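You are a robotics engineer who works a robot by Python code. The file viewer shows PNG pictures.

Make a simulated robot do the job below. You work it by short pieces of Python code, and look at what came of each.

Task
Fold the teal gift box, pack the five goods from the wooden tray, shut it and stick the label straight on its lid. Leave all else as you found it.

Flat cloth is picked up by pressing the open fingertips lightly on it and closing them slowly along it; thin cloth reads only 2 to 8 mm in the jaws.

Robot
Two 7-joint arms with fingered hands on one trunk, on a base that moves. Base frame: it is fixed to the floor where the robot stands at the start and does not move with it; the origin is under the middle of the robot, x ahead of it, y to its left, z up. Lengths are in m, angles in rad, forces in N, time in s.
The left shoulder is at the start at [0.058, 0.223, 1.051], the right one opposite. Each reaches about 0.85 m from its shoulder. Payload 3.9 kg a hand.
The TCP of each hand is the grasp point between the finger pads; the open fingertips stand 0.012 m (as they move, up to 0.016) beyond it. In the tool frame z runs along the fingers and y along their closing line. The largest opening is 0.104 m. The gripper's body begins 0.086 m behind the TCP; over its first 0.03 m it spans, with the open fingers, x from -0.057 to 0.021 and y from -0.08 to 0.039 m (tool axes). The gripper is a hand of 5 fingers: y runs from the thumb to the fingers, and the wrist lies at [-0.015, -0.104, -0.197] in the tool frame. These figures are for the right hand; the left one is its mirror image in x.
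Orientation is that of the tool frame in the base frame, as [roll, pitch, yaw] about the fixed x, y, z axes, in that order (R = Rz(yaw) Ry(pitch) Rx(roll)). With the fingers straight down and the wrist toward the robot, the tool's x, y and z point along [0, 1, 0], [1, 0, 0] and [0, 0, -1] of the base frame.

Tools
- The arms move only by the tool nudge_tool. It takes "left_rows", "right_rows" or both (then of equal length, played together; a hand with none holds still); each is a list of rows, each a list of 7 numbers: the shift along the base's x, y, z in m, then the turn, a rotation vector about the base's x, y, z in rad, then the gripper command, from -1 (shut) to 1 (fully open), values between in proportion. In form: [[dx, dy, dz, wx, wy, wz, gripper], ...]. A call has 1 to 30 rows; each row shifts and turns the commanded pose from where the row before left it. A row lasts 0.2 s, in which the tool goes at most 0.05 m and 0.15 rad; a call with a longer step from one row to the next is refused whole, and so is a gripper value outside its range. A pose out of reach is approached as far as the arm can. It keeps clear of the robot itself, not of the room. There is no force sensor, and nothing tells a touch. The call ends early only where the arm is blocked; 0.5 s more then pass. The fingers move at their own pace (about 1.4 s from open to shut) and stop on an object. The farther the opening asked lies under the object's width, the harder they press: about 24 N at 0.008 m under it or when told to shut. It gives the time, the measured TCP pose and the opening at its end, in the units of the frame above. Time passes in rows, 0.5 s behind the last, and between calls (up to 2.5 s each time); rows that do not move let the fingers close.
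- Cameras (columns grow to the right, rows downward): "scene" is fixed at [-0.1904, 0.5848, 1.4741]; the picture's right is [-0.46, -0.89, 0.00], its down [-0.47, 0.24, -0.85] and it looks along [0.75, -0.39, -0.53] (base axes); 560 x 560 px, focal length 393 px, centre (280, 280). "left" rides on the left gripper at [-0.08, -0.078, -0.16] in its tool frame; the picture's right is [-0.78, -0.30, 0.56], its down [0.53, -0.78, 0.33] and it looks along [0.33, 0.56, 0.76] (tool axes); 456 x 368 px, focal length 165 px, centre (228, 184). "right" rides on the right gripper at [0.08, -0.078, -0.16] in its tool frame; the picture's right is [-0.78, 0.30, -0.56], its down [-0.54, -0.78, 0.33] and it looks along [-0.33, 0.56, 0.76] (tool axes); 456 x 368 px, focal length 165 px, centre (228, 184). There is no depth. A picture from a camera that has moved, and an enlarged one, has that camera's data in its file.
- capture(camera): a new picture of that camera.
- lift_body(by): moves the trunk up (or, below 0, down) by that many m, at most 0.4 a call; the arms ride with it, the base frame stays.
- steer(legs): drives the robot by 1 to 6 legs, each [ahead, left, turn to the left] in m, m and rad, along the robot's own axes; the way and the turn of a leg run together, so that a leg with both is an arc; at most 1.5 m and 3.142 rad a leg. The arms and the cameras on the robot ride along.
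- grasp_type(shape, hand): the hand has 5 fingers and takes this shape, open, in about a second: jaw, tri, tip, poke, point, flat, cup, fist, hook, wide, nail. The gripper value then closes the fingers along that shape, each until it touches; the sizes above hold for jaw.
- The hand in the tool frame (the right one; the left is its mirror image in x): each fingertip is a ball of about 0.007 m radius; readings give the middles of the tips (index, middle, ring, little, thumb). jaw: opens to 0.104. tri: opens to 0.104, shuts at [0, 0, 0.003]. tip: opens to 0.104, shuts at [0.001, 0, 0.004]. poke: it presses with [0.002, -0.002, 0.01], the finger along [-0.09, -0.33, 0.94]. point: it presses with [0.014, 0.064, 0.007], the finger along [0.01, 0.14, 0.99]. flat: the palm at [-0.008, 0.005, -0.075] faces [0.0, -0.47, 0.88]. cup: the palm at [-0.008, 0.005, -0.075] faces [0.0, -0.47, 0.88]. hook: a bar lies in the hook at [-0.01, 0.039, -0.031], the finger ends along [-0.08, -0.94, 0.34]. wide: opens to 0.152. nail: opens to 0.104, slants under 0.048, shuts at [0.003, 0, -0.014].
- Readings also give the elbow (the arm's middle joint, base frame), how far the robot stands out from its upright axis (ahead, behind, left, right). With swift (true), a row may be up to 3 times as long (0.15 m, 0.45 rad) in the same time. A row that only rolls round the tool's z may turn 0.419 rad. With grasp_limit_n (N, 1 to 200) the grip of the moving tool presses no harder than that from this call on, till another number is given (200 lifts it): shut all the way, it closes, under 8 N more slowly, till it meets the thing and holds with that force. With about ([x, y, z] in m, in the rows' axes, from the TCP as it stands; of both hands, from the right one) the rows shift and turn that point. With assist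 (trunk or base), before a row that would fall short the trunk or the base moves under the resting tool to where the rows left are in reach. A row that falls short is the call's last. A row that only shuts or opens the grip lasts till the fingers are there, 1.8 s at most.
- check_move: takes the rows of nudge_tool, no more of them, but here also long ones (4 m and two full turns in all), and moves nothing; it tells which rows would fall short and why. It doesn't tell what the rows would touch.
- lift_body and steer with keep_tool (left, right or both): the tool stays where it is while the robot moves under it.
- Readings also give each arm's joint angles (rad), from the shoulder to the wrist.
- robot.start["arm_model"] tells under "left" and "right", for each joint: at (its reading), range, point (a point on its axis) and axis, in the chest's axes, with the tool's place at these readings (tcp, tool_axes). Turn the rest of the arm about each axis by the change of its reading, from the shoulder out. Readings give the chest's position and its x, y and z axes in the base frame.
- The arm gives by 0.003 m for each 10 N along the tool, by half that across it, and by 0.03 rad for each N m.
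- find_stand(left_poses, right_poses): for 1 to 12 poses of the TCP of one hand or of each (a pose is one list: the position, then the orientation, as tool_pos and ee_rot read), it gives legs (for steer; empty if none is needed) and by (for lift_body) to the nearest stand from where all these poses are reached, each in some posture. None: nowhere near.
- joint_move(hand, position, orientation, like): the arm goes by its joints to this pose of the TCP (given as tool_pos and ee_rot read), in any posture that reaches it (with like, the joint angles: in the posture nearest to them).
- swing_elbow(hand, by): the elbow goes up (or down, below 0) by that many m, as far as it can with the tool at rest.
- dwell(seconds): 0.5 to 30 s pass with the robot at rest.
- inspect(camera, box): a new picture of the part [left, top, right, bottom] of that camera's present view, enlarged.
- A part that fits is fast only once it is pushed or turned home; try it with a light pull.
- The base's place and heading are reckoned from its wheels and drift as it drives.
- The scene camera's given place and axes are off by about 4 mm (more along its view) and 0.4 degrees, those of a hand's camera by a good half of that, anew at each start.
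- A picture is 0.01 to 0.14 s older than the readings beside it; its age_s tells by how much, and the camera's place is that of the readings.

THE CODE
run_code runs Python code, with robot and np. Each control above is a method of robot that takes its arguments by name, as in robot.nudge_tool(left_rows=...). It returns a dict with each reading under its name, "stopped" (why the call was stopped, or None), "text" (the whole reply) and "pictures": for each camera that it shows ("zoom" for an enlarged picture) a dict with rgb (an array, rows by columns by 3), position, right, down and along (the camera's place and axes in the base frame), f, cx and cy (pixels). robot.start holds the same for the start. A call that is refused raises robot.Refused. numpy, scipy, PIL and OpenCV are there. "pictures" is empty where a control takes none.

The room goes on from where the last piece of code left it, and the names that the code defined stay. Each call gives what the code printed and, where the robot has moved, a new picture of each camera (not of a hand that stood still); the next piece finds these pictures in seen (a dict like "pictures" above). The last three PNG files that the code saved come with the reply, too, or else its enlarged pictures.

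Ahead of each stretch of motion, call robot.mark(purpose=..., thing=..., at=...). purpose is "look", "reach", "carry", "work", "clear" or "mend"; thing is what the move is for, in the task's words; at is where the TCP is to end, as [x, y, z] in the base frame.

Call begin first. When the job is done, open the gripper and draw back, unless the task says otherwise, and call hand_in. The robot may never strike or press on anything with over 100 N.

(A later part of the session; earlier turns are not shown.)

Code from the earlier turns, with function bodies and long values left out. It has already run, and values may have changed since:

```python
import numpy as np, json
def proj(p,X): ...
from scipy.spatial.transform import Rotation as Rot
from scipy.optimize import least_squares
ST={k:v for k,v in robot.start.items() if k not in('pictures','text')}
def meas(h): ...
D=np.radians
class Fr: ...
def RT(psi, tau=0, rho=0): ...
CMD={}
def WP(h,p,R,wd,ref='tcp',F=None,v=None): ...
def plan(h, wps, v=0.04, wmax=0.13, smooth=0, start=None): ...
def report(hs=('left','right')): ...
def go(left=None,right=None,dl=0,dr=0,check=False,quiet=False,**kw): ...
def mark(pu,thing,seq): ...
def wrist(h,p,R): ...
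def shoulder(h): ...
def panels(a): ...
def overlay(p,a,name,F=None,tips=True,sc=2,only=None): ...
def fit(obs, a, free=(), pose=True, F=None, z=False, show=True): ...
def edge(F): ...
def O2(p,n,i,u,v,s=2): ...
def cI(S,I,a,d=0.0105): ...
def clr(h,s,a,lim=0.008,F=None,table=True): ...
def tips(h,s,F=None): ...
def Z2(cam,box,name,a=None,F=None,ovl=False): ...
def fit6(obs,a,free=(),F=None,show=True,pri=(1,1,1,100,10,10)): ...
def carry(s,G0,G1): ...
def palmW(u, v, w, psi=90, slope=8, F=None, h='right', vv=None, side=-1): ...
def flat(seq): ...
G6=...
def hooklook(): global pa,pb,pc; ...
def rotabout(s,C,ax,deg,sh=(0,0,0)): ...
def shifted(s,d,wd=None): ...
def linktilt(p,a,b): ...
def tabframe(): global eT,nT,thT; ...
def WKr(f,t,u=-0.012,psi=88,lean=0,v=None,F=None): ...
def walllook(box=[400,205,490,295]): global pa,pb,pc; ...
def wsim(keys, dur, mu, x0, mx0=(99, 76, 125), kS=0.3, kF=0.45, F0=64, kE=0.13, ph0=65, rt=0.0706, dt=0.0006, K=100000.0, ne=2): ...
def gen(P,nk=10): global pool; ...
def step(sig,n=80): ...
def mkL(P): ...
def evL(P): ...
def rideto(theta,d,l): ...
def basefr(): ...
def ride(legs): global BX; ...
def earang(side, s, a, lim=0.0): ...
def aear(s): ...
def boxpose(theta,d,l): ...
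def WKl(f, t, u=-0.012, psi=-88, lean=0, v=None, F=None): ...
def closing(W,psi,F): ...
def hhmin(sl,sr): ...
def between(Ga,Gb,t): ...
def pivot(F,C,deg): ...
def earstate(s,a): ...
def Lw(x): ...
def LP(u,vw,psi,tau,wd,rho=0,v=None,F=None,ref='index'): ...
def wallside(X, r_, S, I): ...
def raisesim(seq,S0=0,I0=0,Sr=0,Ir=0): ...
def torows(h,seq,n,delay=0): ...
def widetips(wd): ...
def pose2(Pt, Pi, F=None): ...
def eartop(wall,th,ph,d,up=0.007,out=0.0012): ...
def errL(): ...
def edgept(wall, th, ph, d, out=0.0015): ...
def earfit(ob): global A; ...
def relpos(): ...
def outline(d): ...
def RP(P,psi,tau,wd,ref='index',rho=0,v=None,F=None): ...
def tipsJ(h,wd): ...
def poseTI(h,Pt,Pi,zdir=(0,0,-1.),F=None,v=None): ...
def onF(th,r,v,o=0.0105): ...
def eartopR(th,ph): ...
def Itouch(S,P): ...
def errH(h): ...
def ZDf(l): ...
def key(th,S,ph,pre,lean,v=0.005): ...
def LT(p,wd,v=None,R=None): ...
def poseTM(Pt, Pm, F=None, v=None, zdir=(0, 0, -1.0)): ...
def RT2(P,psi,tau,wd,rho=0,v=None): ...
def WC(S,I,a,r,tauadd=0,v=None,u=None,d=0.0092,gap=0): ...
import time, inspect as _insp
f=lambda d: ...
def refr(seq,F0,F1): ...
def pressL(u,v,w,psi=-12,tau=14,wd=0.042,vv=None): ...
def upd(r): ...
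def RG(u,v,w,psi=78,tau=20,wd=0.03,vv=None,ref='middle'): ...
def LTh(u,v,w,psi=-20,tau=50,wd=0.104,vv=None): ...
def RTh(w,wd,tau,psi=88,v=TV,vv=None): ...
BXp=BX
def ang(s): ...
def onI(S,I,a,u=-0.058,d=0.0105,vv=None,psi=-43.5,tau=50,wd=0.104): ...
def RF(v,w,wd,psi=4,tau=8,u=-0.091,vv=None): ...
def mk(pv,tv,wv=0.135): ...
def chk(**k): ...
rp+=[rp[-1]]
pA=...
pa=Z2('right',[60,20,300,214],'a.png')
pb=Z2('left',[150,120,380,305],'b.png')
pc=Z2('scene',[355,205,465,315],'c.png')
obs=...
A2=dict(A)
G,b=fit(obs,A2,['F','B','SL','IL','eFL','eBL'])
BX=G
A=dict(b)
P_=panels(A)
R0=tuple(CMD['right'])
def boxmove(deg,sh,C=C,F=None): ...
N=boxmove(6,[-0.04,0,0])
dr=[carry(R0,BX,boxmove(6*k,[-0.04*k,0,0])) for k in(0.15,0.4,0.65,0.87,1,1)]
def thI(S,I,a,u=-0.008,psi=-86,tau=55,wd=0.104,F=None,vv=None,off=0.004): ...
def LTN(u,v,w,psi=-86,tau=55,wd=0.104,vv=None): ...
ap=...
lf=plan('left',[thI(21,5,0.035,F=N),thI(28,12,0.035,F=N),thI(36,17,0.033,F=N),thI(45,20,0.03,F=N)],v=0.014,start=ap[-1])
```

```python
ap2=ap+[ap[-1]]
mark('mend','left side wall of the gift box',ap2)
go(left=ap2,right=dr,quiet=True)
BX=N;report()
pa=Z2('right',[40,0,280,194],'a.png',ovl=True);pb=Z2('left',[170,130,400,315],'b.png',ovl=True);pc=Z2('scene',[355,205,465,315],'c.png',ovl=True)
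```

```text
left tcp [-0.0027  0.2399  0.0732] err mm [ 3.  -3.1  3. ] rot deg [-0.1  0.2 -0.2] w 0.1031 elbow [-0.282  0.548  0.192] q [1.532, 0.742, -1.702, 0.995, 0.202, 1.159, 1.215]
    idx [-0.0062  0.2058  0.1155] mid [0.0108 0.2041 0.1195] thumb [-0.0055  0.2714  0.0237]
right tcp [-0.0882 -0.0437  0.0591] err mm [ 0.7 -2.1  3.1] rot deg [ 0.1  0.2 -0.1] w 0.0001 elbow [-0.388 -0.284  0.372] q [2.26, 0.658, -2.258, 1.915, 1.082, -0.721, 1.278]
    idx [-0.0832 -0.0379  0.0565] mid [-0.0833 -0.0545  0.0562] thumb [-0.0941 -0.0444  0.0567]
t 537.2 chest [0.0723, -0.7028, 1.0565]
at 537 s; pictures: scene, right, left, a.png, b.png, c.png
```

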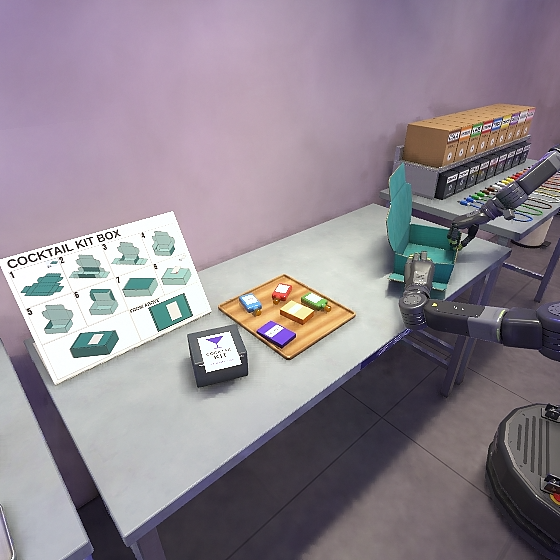

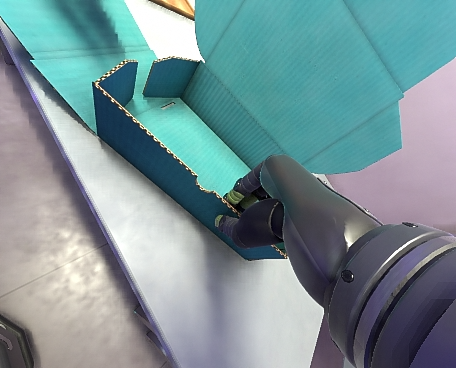

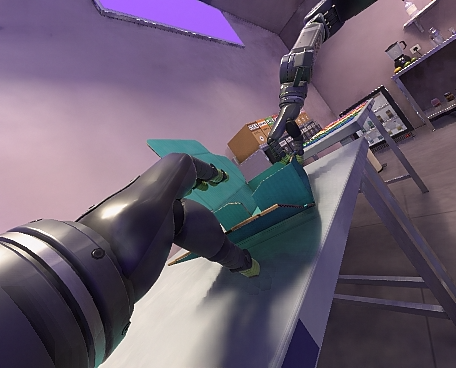

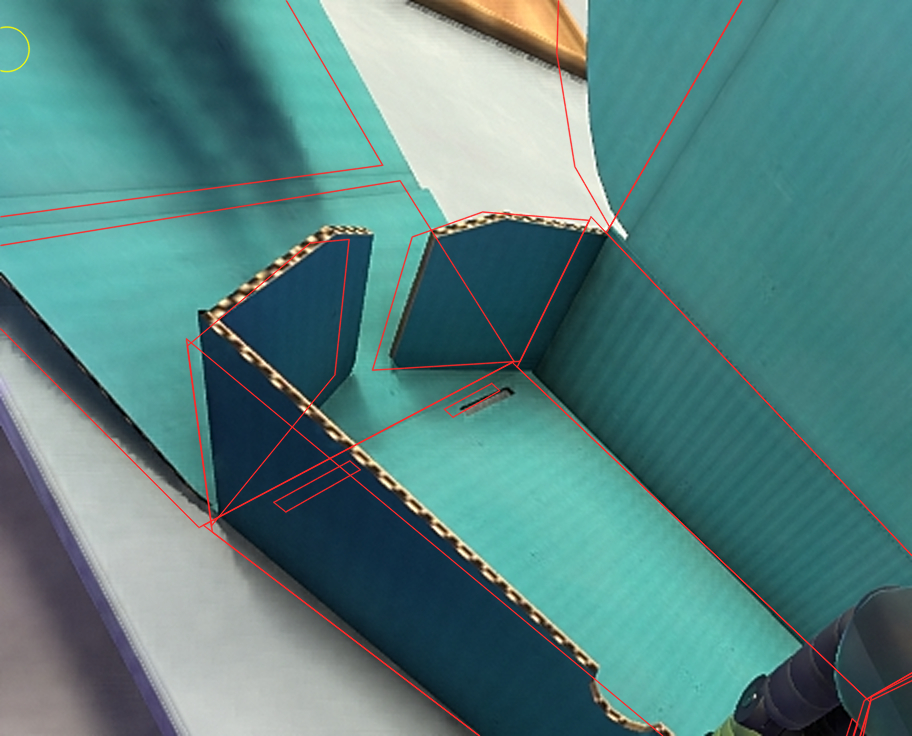

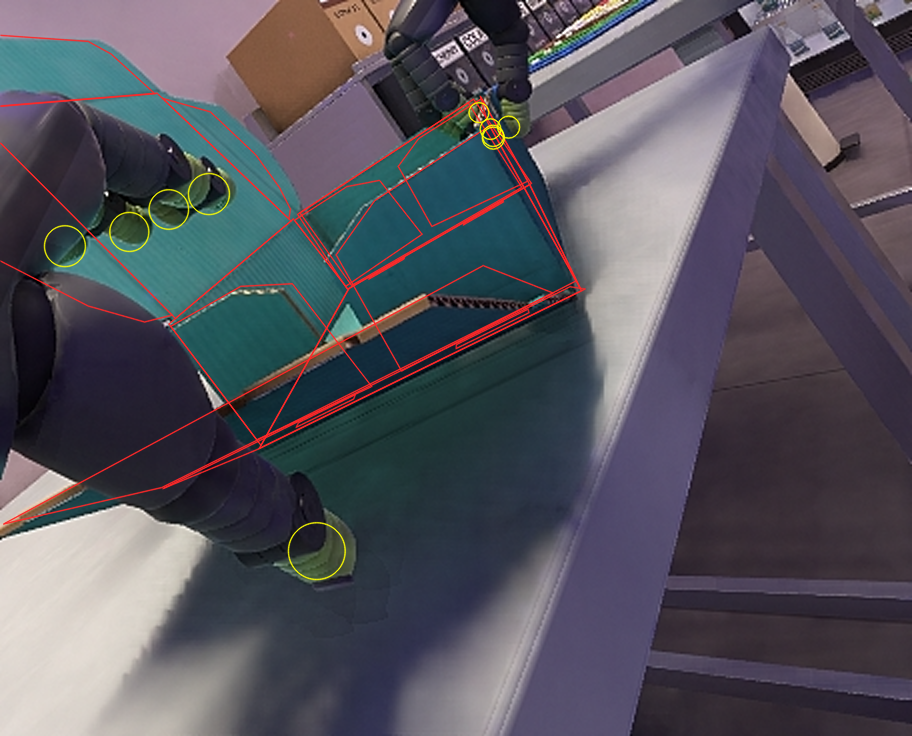

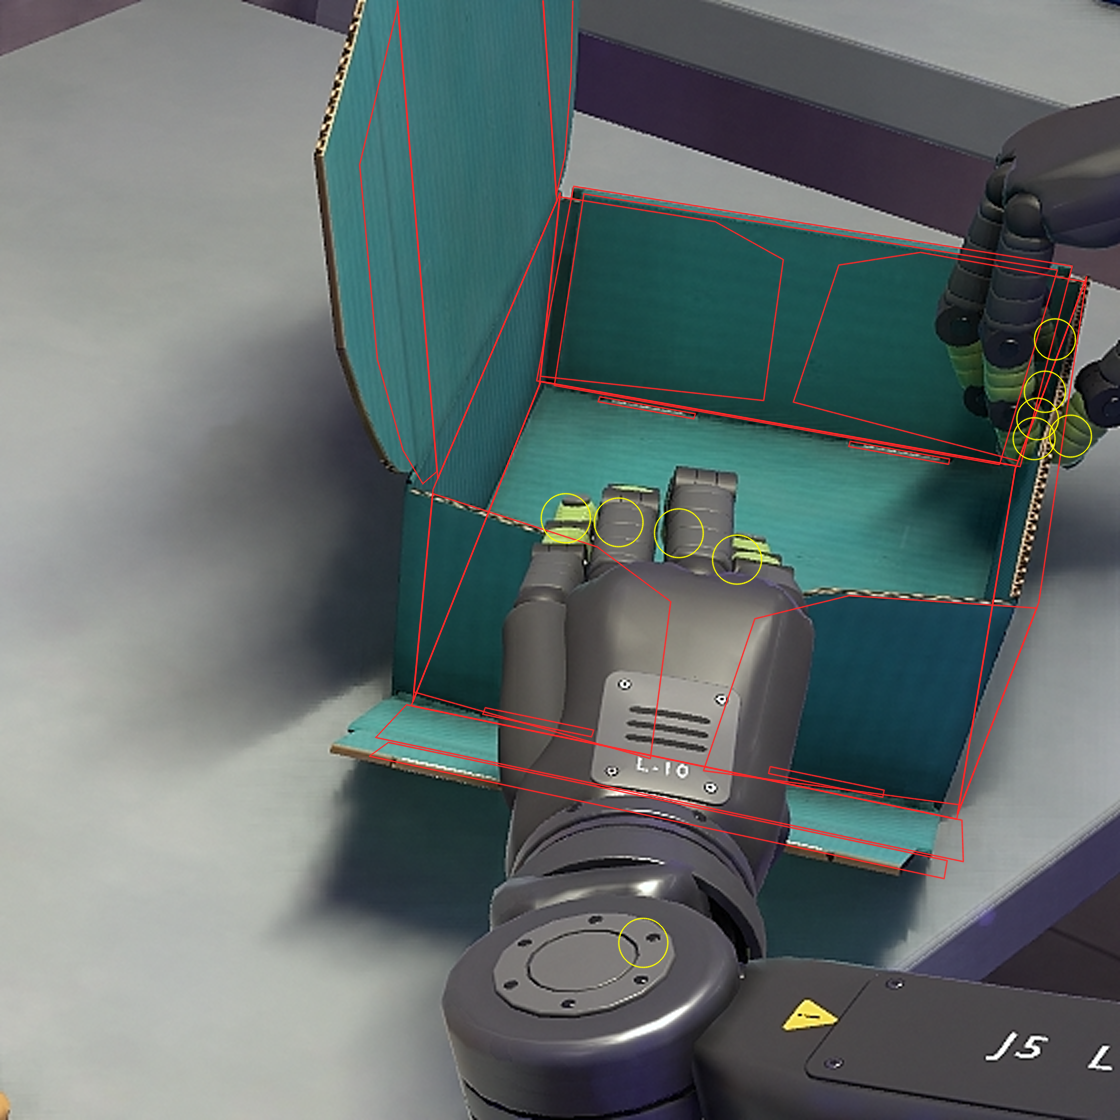

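```python
obs=[O2(pc,'B',2,412,480),O2(pc,'SL',3,392,692),O2(pc,'IL',2,332,745),O2(pc,'IL',1,900,866),O2(pc,'F',2,1012,598),O2(pc,'SL',0,938,806),O2(pc,'IR',3,581,193),O2(pc,'base',3,543,384),
O2(pa,'F',2,213,312),O2(pa,'base',2,530,371),O2(pa,'SL',2,428,189),O2(pa,'slotL1','c',487,399),O2(pa,'eFL',2,373,235),O2(pa,'eBL',2,434,234),O2(pb,'IL',1,428,297),O2(pb,'SL',0,578,290)]
G,b=fit(obs,A,['F','B','SL','IL','eFL','eBL'],z=True)
BX=Fr(np.r_[G.O[:2],N.O[2]],G.th);A=dict(b)
R0=tuple(CMD['right'])
def th2(S,I,a,**k):
    w=thI(S,I,a,u=-0.011,off=0.003,**k);return (w[0]-[0,0,0.002],)+w[1:]
lf=plan('left',[th2(21,5,0.038),th2(28,12,0.036),th2(36,17,0.033),th2(46,20,0.03)],v=0.015);lf.append(lf[-1])
rd=[shifted(R0,[0,0,-0.002]),shifted(R0,[0,0,-0.004])]
r=chk(left=lf,right=rd);print(r,len(lf))
if 'every row' in r:
    mark('work','left side wall of the gift box',lf)
    go(left=lf,right=rd)
    pa=Z2('right',[40,0,280,194],'a.png');pb=Z2('left',[170,130,400,315],'b.png');pc=Z2('scene',[355,205,465,315],'c.png')
```

```text
shift [ 0.0029 -0.0023 -0.    ] turn -1.72 heading 37.85 {'F': np.float64(85.5), 'B': np.float64(85.5), 'SL': np.float64(21.9), 'IL': np.float64(3.5), 'eFL': np.float64(72.2), 'eBL': np.float64(74.3)} res mm [-0.2 -0.7 -1.4  0.3  0.2 -1.1 -0.1  1.2 -0.  -0.2 -0.   2.8  2.5 -1.4  0.8 -2.8  0.5  3.6 -1.2 -2.8 -1.4 -1.3  0.6  0.6 -0.9  1.3 -0.2  0.2  1.3
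 -0.7 -3.9  2.7]
every row is in reach 9
left tcp [-0.0072  0.1767  0.1362] err mm [ 1.6 -2.3  1.2] rot deg [0.  0.  0.2] w 0.1026 elbow [-0.281  0.519  0.222] q [1.635, 0.654, -1.689, 1.045, 0.178, 1.038, 1.325]
    idx [-0.0105  0.1425  0.1784] mid [0.0065 0.1409 0.1824] thumb [-0.0097  0.2111  0.0855]
right tcp [-0.092  -0.0456  0.0571] err mm [-1.3 -3.6  5.1] rot deg [ 0.2 -0.1 -0.1] w 0.0001 elbow [-0.384 -0.302  0.353] q [2.185, 0.696, -2.178, 1.909, 1.056, -0.77, 1.243]
    idx [-0.0871 -0.0405  0.0547] mid [-0.0865 -0.0554  0.0546] thumb [-0.0995 -0.0465  0.0528]
t 539.5 chest [0.0694, -0.7028, 1.0601]
at 540 s; pictures: scene, left, a.png, b.png, c.png
```

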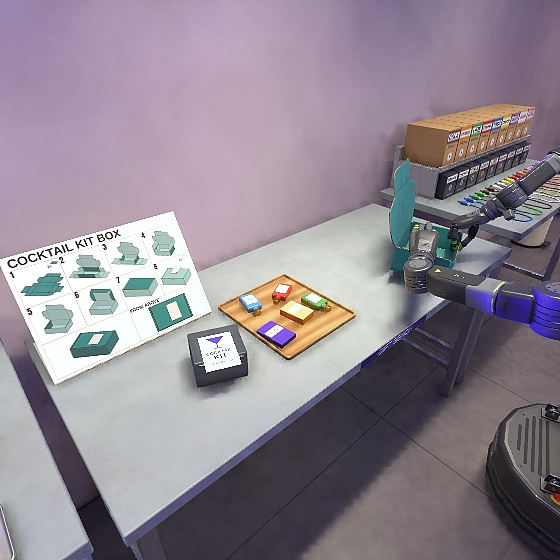

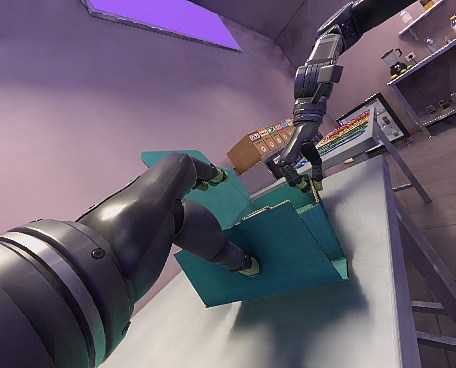

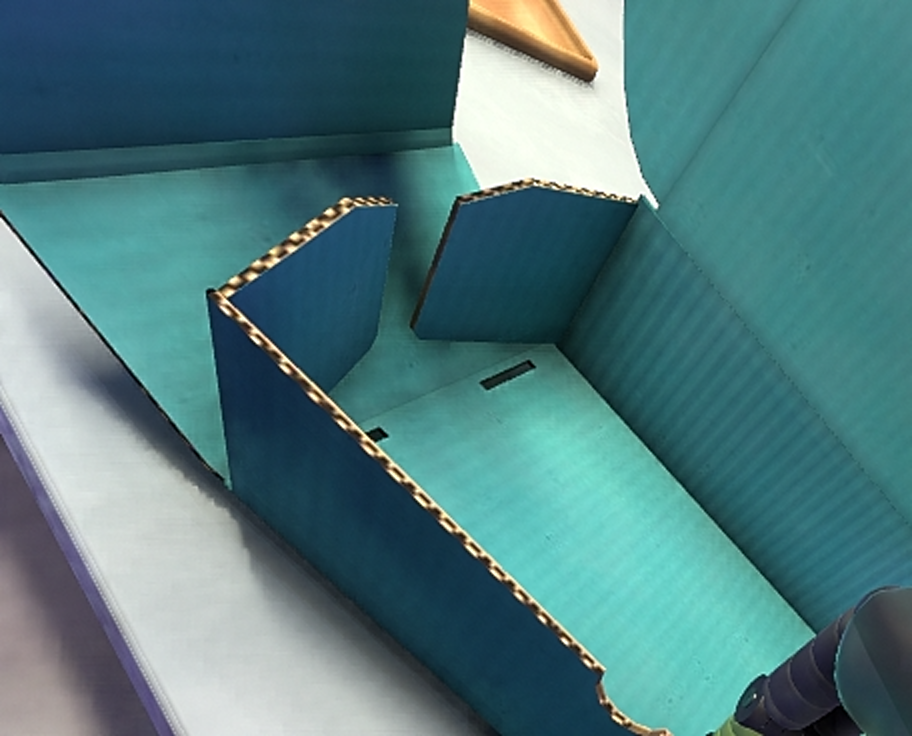

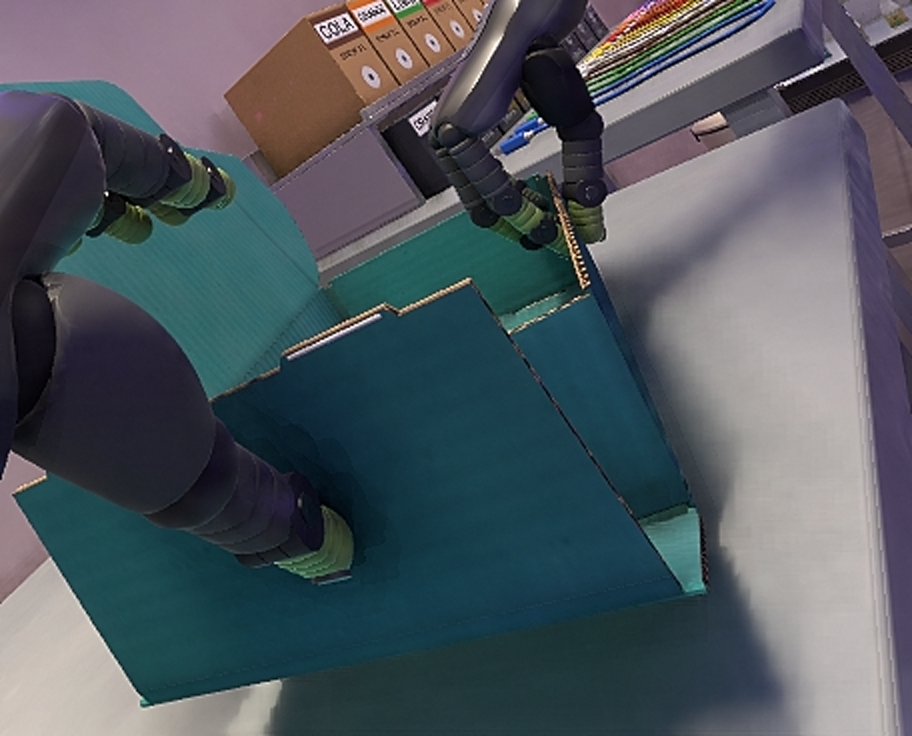

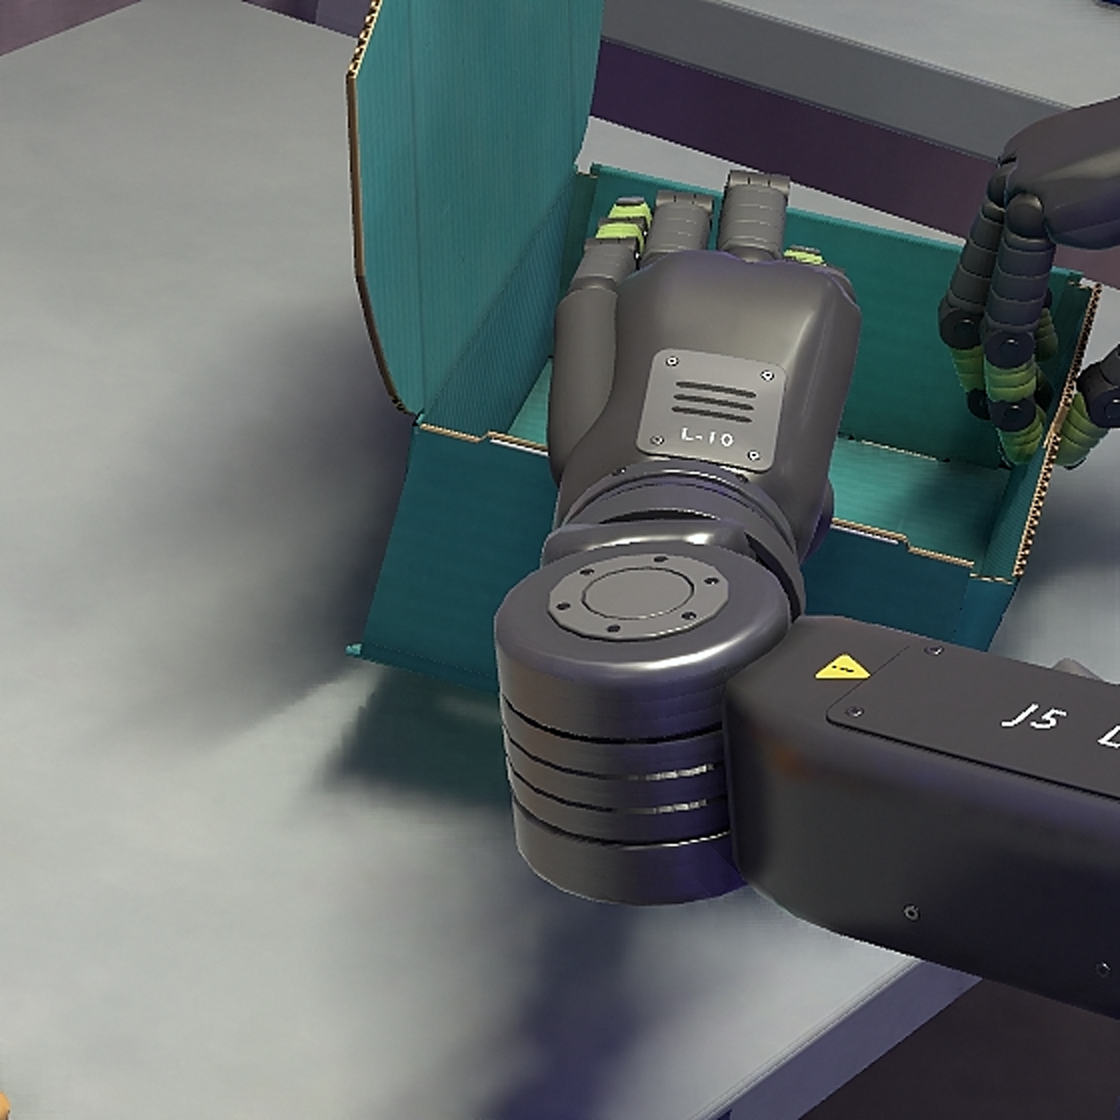

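```python
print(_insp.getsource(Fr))
class Fr6:
    def __init__(s,O,R): s.O=np.array(O);s.R=R;s.th=np.arctan2(R[1,0],R[0,0])
    def w(s,p): return s.O+np.array(p)@s.R.T
    def b(s,P): return (np.array(P)-s.O)@s.R
def fit6(obs,a,free,F=None):
    F=F or BX
    def un(x):
        G=Fr6(F.w(x[:3]),F.R@Rot.from_rotvec(x[3:6]).as_matrix());b=dict(a);b.update({k:x[6+i] for i,k in enumerate(free)});return G,b
    def ff(x):
        G,b=un(x);P=panels(b);res=[]
        for p,n,i,u,v in obs:
            X=G.w(P[n].mean(0) if i=='c' else P[n][i]);d=(X-p['position'])@p['along'];res+=list((proj(p,X)[0]-[u,v])*d/p['f']*1e3)
        return np.array(res)
    s=least_squares(ff,np.r_[np.zeros(6),[a.get(k,0) for k in free]],x_scale=np.r_[[.001]*3,[.01]*3,np.ones(len(free))]);G,b=un(s.x)
    print('shift',np.round(s.x[:3],4),'rot',np.round(np.degrees(s.x[3:6]),1),{k:round(float(b[k]),1) for k in free},'rms',round(float(np.sqrt((s.fun**2).mean())),2));return G,b
obs=[O2(pc,'B',2,418,418),O2(pc,'SL',2,346,650),O2(pc,'IL',2,420,428),O2(pc,'IL',1,972,565),O2(pc,'F',2,1016,578),O2(pc,'IR',3,603,168),O2(pc,'F',3,1096,287),
O2(pa,'F',2,222,292),O2(pa,'base',2,555,343),O2(pa,'SL',2,459,145),O2(pa,'slotL1','c',508,375),O2(pa,'eFL',2,397,205),O2(pa,'eBL',2,461,202),O2(pa,'eBL',1,416,338),O2(pa,'SL',0,228,484),O2(pa,'B',2,641,198),
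O2(pb,'IL',1,471,281),O2(pb,'SL',1,703,590),O2(pb,'SL',0,697,508),O2(pb,'IL',2,16,493),O2(pb,'SL',2,141,702),O2(pb,'F',2,584,288)]
A2=dict(A);A2.update(SL=27,IL=55)
G6,b6=fit6(obs,A2,['F','B','SL','IL','eFL','eBL'])
for c in([-0.083,0.129,0],[-0.083,-0.129,0],[0.083,0.129,0],[0.083,-0.129,0]): print(np.round(BX.b(G6.w(c)),4))
```

```text
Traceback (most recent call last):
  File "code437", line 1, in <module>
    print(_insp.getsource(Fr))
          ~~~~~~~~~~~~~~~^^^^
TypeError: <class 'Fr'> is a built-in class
at 540 s; pictures: none, as the robot has not moved
```

```python
class Fr6:
    def __init__(s,O,R): s.O=np.array(O);s.R=R;s.th=np.arctan2(R[1,0],R[0,0])
    def w(s,p): return s.O+np.array(p)@s.R.T
    def b(s,P): return (np.array(P)-s.O)@s.R
def fit6(obs,a,free,F=None):
    F=F or BX
    def un(x):
        G=Fr6(F.w(x[:3]),F.R@Rot.from_rotvec(x[3:6]).as_matrix());b=dict(a);b.update({k:x[6+i] for i,k in enumerate(free)});return G,b
    def ff(x):
        G,b=un(x);P=panels(b);res=[]
        for p,n,i,u,v in obs:
            X=G.w(P[n].mean(0) if i=='c' else P[n][i]);d=(X-p['position'])@p['along'];res+=list((proj(p,X)[0]-[u,v])*d/p['f']*1e3)
        return np.array(res)
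    s=least_squares(ff,np.r_[np.zeros(6),[a.get(k,0) for k in free]],x_scale=np.r_[[.001]*3,[.01]*3,np.ones(len(free))]);G,b=un(s.x)
    print('shift',np.round(s.x[:3],4),'rot',np.round(np.degrees(s.x[3:6]),1),{k:round(float(b[k]),1) for k in free},'rms',round(float(np.sqrt((s.fun**2).mean())),2));return G,b
obs=[O2(pc,'B',2,418,418),O2(pc,'SL',2,346,650),O2(pc,'IL',2,420,428),O2(pc,'IL',1,972,565),O2(pc,'F',2,1016,578),O2(pc,'IR',3,603,168),O2(pc,'F',3,1096,287),
O2(pa,'F',2,222,292),O2(pa,'base',2,555,343),O2(pa,'SL',2,459,145),O2(pa,'slotL1','c',508,375),O2(pa,'eFL',2,397,205),O2(pa,'eBL',2,461,202),O2(pa,'eBL',1,416,338),O2(pa,'SL',0,228,484),O2(pa,'B',2,641,198),
O2(pb,'IL',1,471,281),O2(pb,'SL',1,703,590),O2(pb,'SL',0,697,508),O2(pb,'IL',2,16,493),O2(pb,'SL',2,141,702),O2(pb,'F',2,584,288)]
A2=dict(A);A2.update(SL=27,IL=55)
G6,b6=fit6(obs,A2,['F','B','SL','IL','eFL','eBL'])
for c in([-0.083,0.129,0],[-0.083,-0.129,0],[0.083,0.129,0],[0.083,-0.129,0]): print(np.round(BX.b(G6.w(c)),4))
```

```text
shift [ 0.0035 -0.0023  0.007 ] rot [ 2.4 -3.3 -1.5] {'F': 84.4, 'B': 84.2, 'SL': 22.6, 'IL': 64.9, 'eFL': 73.6, 'eBL': 75.8} rms 1.47
[-0.0763  0.1287  0.0078]
[-0.0825 -0.129  -0.0034]
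[0.0894 0.1243 0.0174]
[ 0.0832 -0.1334  0.0062]
at 540 s; pictures: none, as the robot has not moved
```

```python
OFFL=np.array([0.0016,-0.0023,0.0012])
def KL(fi,th,u=-0.008,psi=-89,vv=None,F=None):
    w=WKl((-fi[0],fi[1]),(-th[0],th[1]),u,psi,0,vv,F);return (w[0]-(F or BX).R@OFFL,)+w[1:]
st=plan('left',[KL((0.15,0.145),(0.212,0.085)),KL((0.166,0.102),(0.213,0.08)),KL((0.166,0.072),(0.212,0.068)),KL((0.163,0.056),(0.210,0.056),vv=0.012)],v=0.02,wmax=0.14)
pu=plan('left',[KL((0.152,0.056),(0.204,0.057)),KL((0.132,0.062),(0.185,0.064))],v=0.009,start=st[-1]);pu.append(pu[-1])
for s in st+pu:
    t=tips('left',s);print(t['middle'],t['thumb'],ang(s),round(s[2],3),clr('left',(s[0]+BX.R@OFFL,)+s[1:],b6,0.003,F=G6,table=False),hhmin(s,tuple(CMD['right']))[0],round(np.linalg.norm(wrist('left',*s[:2])-shoulder('left')),3))
print(clr('left',(pu[-1][0]+BX.R@OFFL,)+pu[-1][1:],{**A,'SL':52,'IL':36,'eFL':93,'eBL':93},0.01))
print(chk(left=st+pu))
```

```text
[0.004 0.145 0.165] [-0.011  0.213  0.085] (-87.3, 50.5) 0.091 {'thumb-IL': 0} 0.171 0.568
[0.002 0.149 0.149] [-0.01   0.214  0.084] (-88.5, 46.0) 0.078 {'thumb-IL': 2} 0.174 0.571
[0.002 0.154 0.133] [-0.01   0.215  0.083] (-89.0, 39.9) 0.065 {'thumb-IL': 3} 0.178 0.572
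[0.002 0.16  0.116] [-0.01   0.216  0.082] (-89.0, 32.7) 0.052 {} 0.183 0.57
[0.002 0.167 0.1  ] [-0.01   0.215  0.079] (-89.0, 25.4) 0.039 {'thumb-IL': 3} 0.19 0.569
[0.002 0.167 0.089] [-0.01   0.215  0.075] (-89.0, 17.9) 0.036 {'thumb-IL': 3} 0.19 0.569
[0.002 0.167 0.077] [-0.01   0.215  0.07 ] (-89.0, 10.4) 0.034 {'thumb-IL': 2} 0.183 0.57
[0.002 0.167 0.066] [-0.01   0.214  0.064] (-89.0, 3.9) 0.032 {'thumb-IL': 1} 0.177 0.572
[0.002 0.165 0.053] [-0.01   0.212  0.055] (-89.0, -0.0) 0.033 {'ring-eBL': 0, 'thumb-IL': 0} 0.172 0.574
[0.002 0.156 0.053] [-0.01   0.207  0.056] (-89.0, -0.9) 0.037 {'index-eFL': -5, 'middle-eBL': 3, 'ring-eBL': -8, 'little-eBL': 3, 'thumb-IL': -5} 0.164 0.575
[0.002 0.148 0.055] [-0.01   0.201  0.058] (-89.0, -1.4) 0.038 {'middle-eFL': 2, 'index-eFL': -9, 'ring-eBL': -9, 'little-eBL': -5, 'thumb-IL': -12} 0.157 0.577
[0.002 0.141 0.057] [-0.01   0.194  0.06 ] (-89.0, -1.8) 0.039 {'index-eFL': -4, 'ring-eBL': -6, 'little-eBL': -8, 'thumb-IL': -9} 0.15 0.578
[0.002 0.134 0.059] [-0.01   0.187  0.063] (-89.0, -2.2) 0.039 {'ring-eBL': 1, 'little-eBL': -3, 'thumb-IL': -1} 0.144 0.58
[0.002 0.134 0.059] [-0.01   0.187  0.063] (-89.0, -2.2) 0.039 {'ring-eBL': 1, 'little-eBL': -3, 'thumb-IL': -1} 0.144 0.58
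{'middle-eFL': 4, 'index-eFL': -2, 'middle-eBL': -2, 'ring-eBL': -7, 'little-eBL': -3, 'thumb-SL': -1, 'thumb-IL': -9}
every row is in reach
at 540 s; pictures: scene
```

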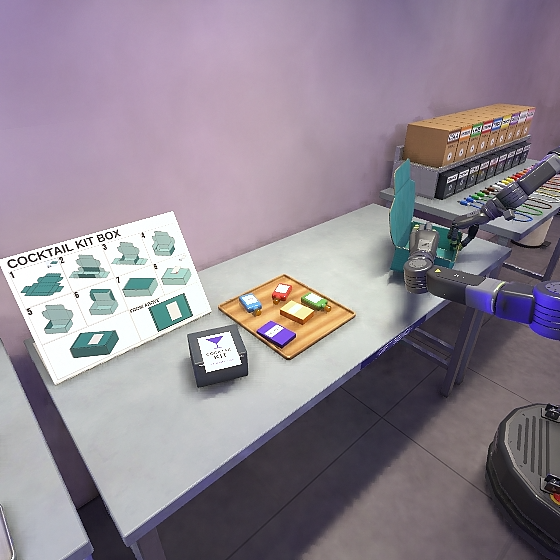

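```python
s1=st[:6]+[st[5]]
mark('mend','left ears of the gift box',s1)
go(left=s1)
pa=Z2('right',[40,0,280,194],'a.png');pb=Z2('left',[170,130,400,315],'b.png')
```

```text
left tcp [-0.01    0.189   0.0876] err mm [-0.4 -2.9  2.8] rot deg [ 0.1  0.1 -0.1] w 0.0807 elbow [-0.266  0.479  0.309] q [1.981, 0.515, -2.105, 1.049, -0.183, 0.998, 1.679]
    idx [-0.0153  0.1467  0.0958] mid [0.0022 0.1432 0.099 ] thumb [-0.0103  0.2216  0.072 ]
right tcp [-0.0901 -0.0446  0.0543] err mm [ 0.5 -2.6  2.3] rot deg [0.1 0.1 0. ] w 0.0001 elbow [-0.385 -0.304  0.355] q [2.194, 0.695, -2.178, 1.915, 1.061, -0.773, 1.239]
    idx [-0.0843 -0.04    0.051 ] mid [-0.085  -0.054   0.0495] thumb [-0.0973 -0.0462  0.0521]
t 541.9 chest [0.0719, -0.7029, 1.0571]
at 543 s; pictures: scene, left, a.png, b.png
```

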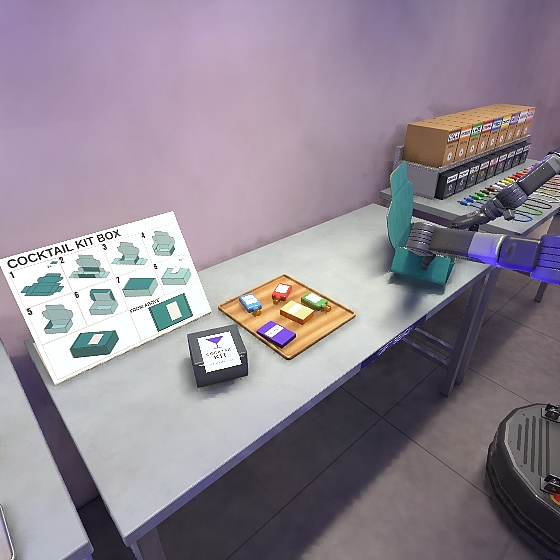

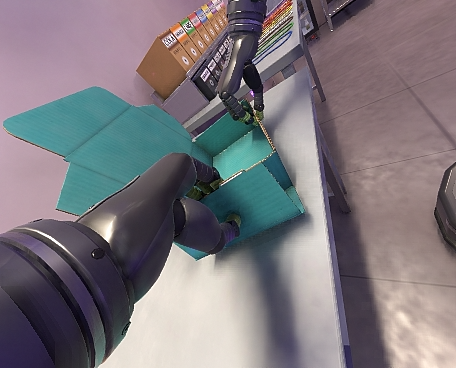

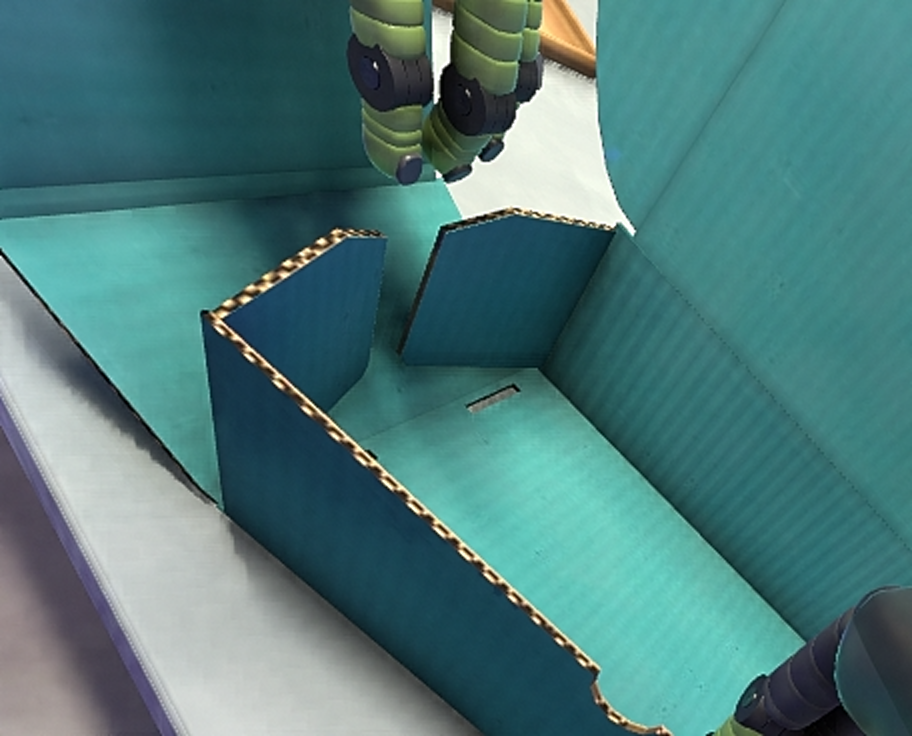

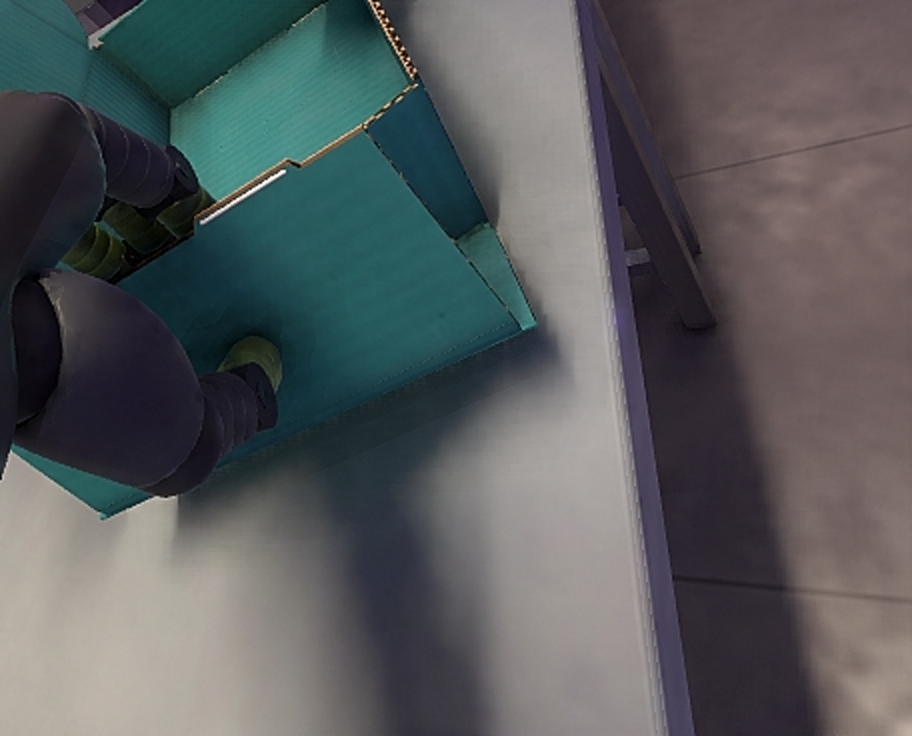

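```python
upd(robot.dwell(seconds=0.5))
obs=[O2(pa,'F',2,215,313),O2(pa,'base',2,540,368),O2(pa,'SL',2,443,181),O2(pa,'slotL1','c',494,398),O2(pa,'eFL',2,386,238),O2(pa,'eBL',2,446,230),O2(pa,'eBL',1,402,364),O2(pa,'SL',0,220,505),O2(pa,'B',2,617,226),
O2(pb,'IL',1,366,125),O2(pb,'SL',1,535,322),O2(pb,'SL',0,488,223),O2(pb,'SL',2,103,515),O2(pb,'F',2,411,82),O2(pb,'base',3,170,110)]
G,b=fit(obs,b6,['F','B','SL','IL','eFL','eBL'])
BX=G;A=dict(b);report()
print(np.round(BX.b(meas('left')[0]+np.array(ST['left_fingertips'])@meas('left')[1].T),4))
P_=panels(A)
for n in ['SL','IL','eFL','eBL']: print(n,np.round(P_[n],3).tolist())
```

```text
shift [-0.002  -0.0033  0.    ] turn -1.52 heading 36.33 {'F': np.float64(84.9), 'B': np.float64(85.3), 'SL': np.float64(27.8), 'IL': np.float64(78.0), 'eFL': np.float64(73.7), 'eBL': np.float64(74.7)} res mm [ 0.4  0.4 -1.3 -0.5  3.  -1.3  1.4  1.   0.1 -0.2  0.   0.9 -0.7 -0.4  0.5  0.6  1.6  0.3 -1.   0.3  0.  -0.7  2.5  1.8  4.3  1.   1.2  1.8  1.
  2.1]
left tcp [-0.0131  0.1917  0.0874] err mm [-0.3 -3.2  2.6] rot deg [ 0.1  0.1 -0.1] w 0.0368 elbow [-0.281  0.474  0.308] q [1.979, 0.513, -2.105, 1.049, -0.182, 0.998, 1.679]
    idx [-0.018   0.1674  0.0912] mid [-0.0007  0.1671  0.0917] thumb [-0.0141  0.2186  0.0757]
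right tcp [-0.0868 -0.0441  0.0543] err mm [ 0.7 -3.1  2.3] rot deg [ 0.1  0.2 -0.1] w 0.0001 elbow [-0.375 -0.311  0.355] q [2.194, 0.696, -2.178, 1.915, 1.061, -0.775, 1.239]
    idx [-0.0812 -0.0394  0.0509] mid [-0.0814 -0.0542  0.0509] thumb [-0.0941 -0.0459  0.0521]
t 544.0 chest [0.0721, -0.703, 1.0571]
[[-0.018   0.1674  0.0912]
 [-0.0007  0.1671  0.0917]
 [ 0.0154  0.1671  0.0947]
 [ 0.03    0.1716  0.1068]
 [-0.0141  0.2186  0.0757]]
SL [[-0.084, 0.129, 0.003], [-0.084, 0.198, 0.039], [0.084, 0.198, 0.039], [0.084, 0.129, 0.003]]
IL [[-0.08, 0.2, 0.045], [-0.078, 0.179, 0.117], [0.078, 0.179, 0.117], [0.08, 0.2, 0.045]]
eFL [[-0.083, 0.126, 0.006], [-0.008, 0.148, 0.013], [-0.013, 0.148, 0.069], [-0.038, 0.141, 0.078], [-0.09, 0.126, 0.078]]
eBL [[0.083, 0.126, 0.006], [0.008, 0.147, 0.013], [0.012, 0.147, 0.068], [0.037, 0.14, 0.078], [0.089, 0.126, 0.078]]
at 544 s; pictures: scene, left
```

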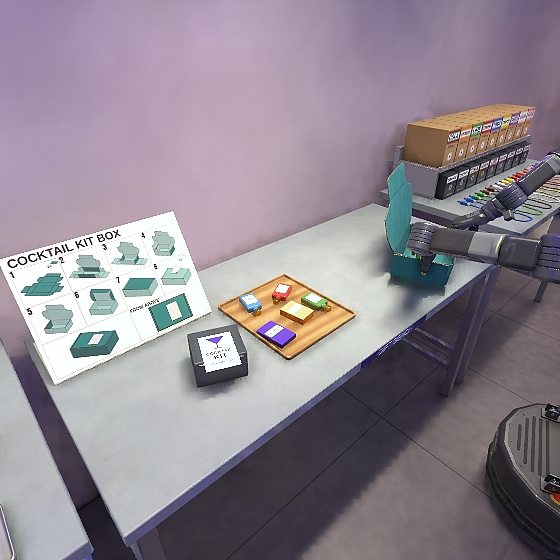

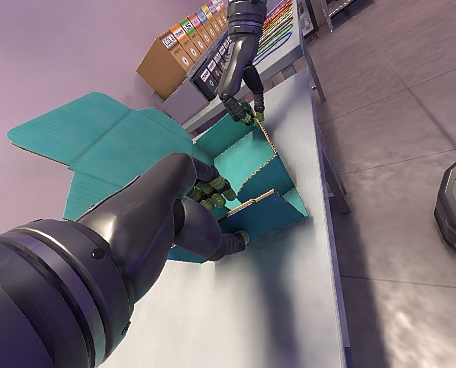

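```python
OFFL=np.array([-0.0003,-0.003,0.0025]);wd0=CMD['left'][2]
def LM(v,w,tau,wd=None,u=0.0,psi=-89,vv=None,ref='middle'):
    x=WP('left',[u,v,w],RT(psi,tau),wd0 if wd is None else wd,ref,v=vv);return (x[0]-BX.R@OFFL,)+x[1:]
p1=plan('left',[LM(0.166,0.072,7),LM(0.163,0.056,2,vv=0.014),LM(0.152,0.056,1,vv=0.01),LM(0.131,0.062,0,vv=0.009)],v=0.018);p1.append(p1[-1])
for s in p1: t=tips('left',s);print(t['middle'],t['thumb'],ang(s))
r=chk(left=p1);print(r)
if 'every row' in r:
    mark('work','left ears and left side wall of the gift box',p1)
    go(left=p1)
    pa=Z2('right',[40,0,280,194],'a.png');pb=Z2('left',[170,130,400,315],'b.png');pc=Z2('scene',[355,205,465,315],'c.png')
```

```text
[-0.     0.17   0.078] [-0.013  0.219  0.069] (-88.4, 11.6)
[0.    0.168 0.066] [-0.012  0.218  0.062] (-89.0, 5.8)
[0.    0.165 0.053] [-0.012  0.215  0.053] (-89.0, 1.9)
[0.    0.156 0.053] [-0.012  0.207  0.054] (-89.0, 1.1)
[0.    0.149 0.055] [-0.012  0.199  0.056] (-89.0, 0.7)
[0.    0.141 0.057] [-0.012  0.192  0.059] (-89.0, 0.4)
[0.    0.134 0.059] [-0.012  0.184  0.061] (-89.0, 0.0)
[0.    0.134 0.059] [-0.012  0.184  0.061] (-89.0, 0.0)
every row is in reach
left tcp [-0.0127  0.1547  0.0664] err mm [-1.6 -4.   2.9] rot deg [0.2 0.1 0. ] w 0.0342 elbow [-0.262  0.401  0.331] q [2.009, 0.276, -2.201, 0.929, -0.384, 1.03, 1.894]
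    idx [-0.018   0.1295  0.0619] mid [-0.001   0.1297  0.0627] thumb [-0.0127  0.1783  0.0632]
right tcp [-0.0873 -0.043   0.0553] err mm [ 0.3 -2.   3.3] rot deg [ 0.   0.2 -0. ] w 0.0001 elbow [-0.374 -0.309  0.358] q [2.175, 0.691, -2.182, 1.908, 1.049, -0.766, 1.246]
    idx [-0.0823 -0.0397  0.0518] mid [-0.0816 -0.0541  0.0505] thumb [-0.0928 -0.0452  0.0526]
t 546.4 chest [0.0712, -0.7041, 1.0612]
at 546 s; pictures: scene, left, a.png, b.png, c.png
```

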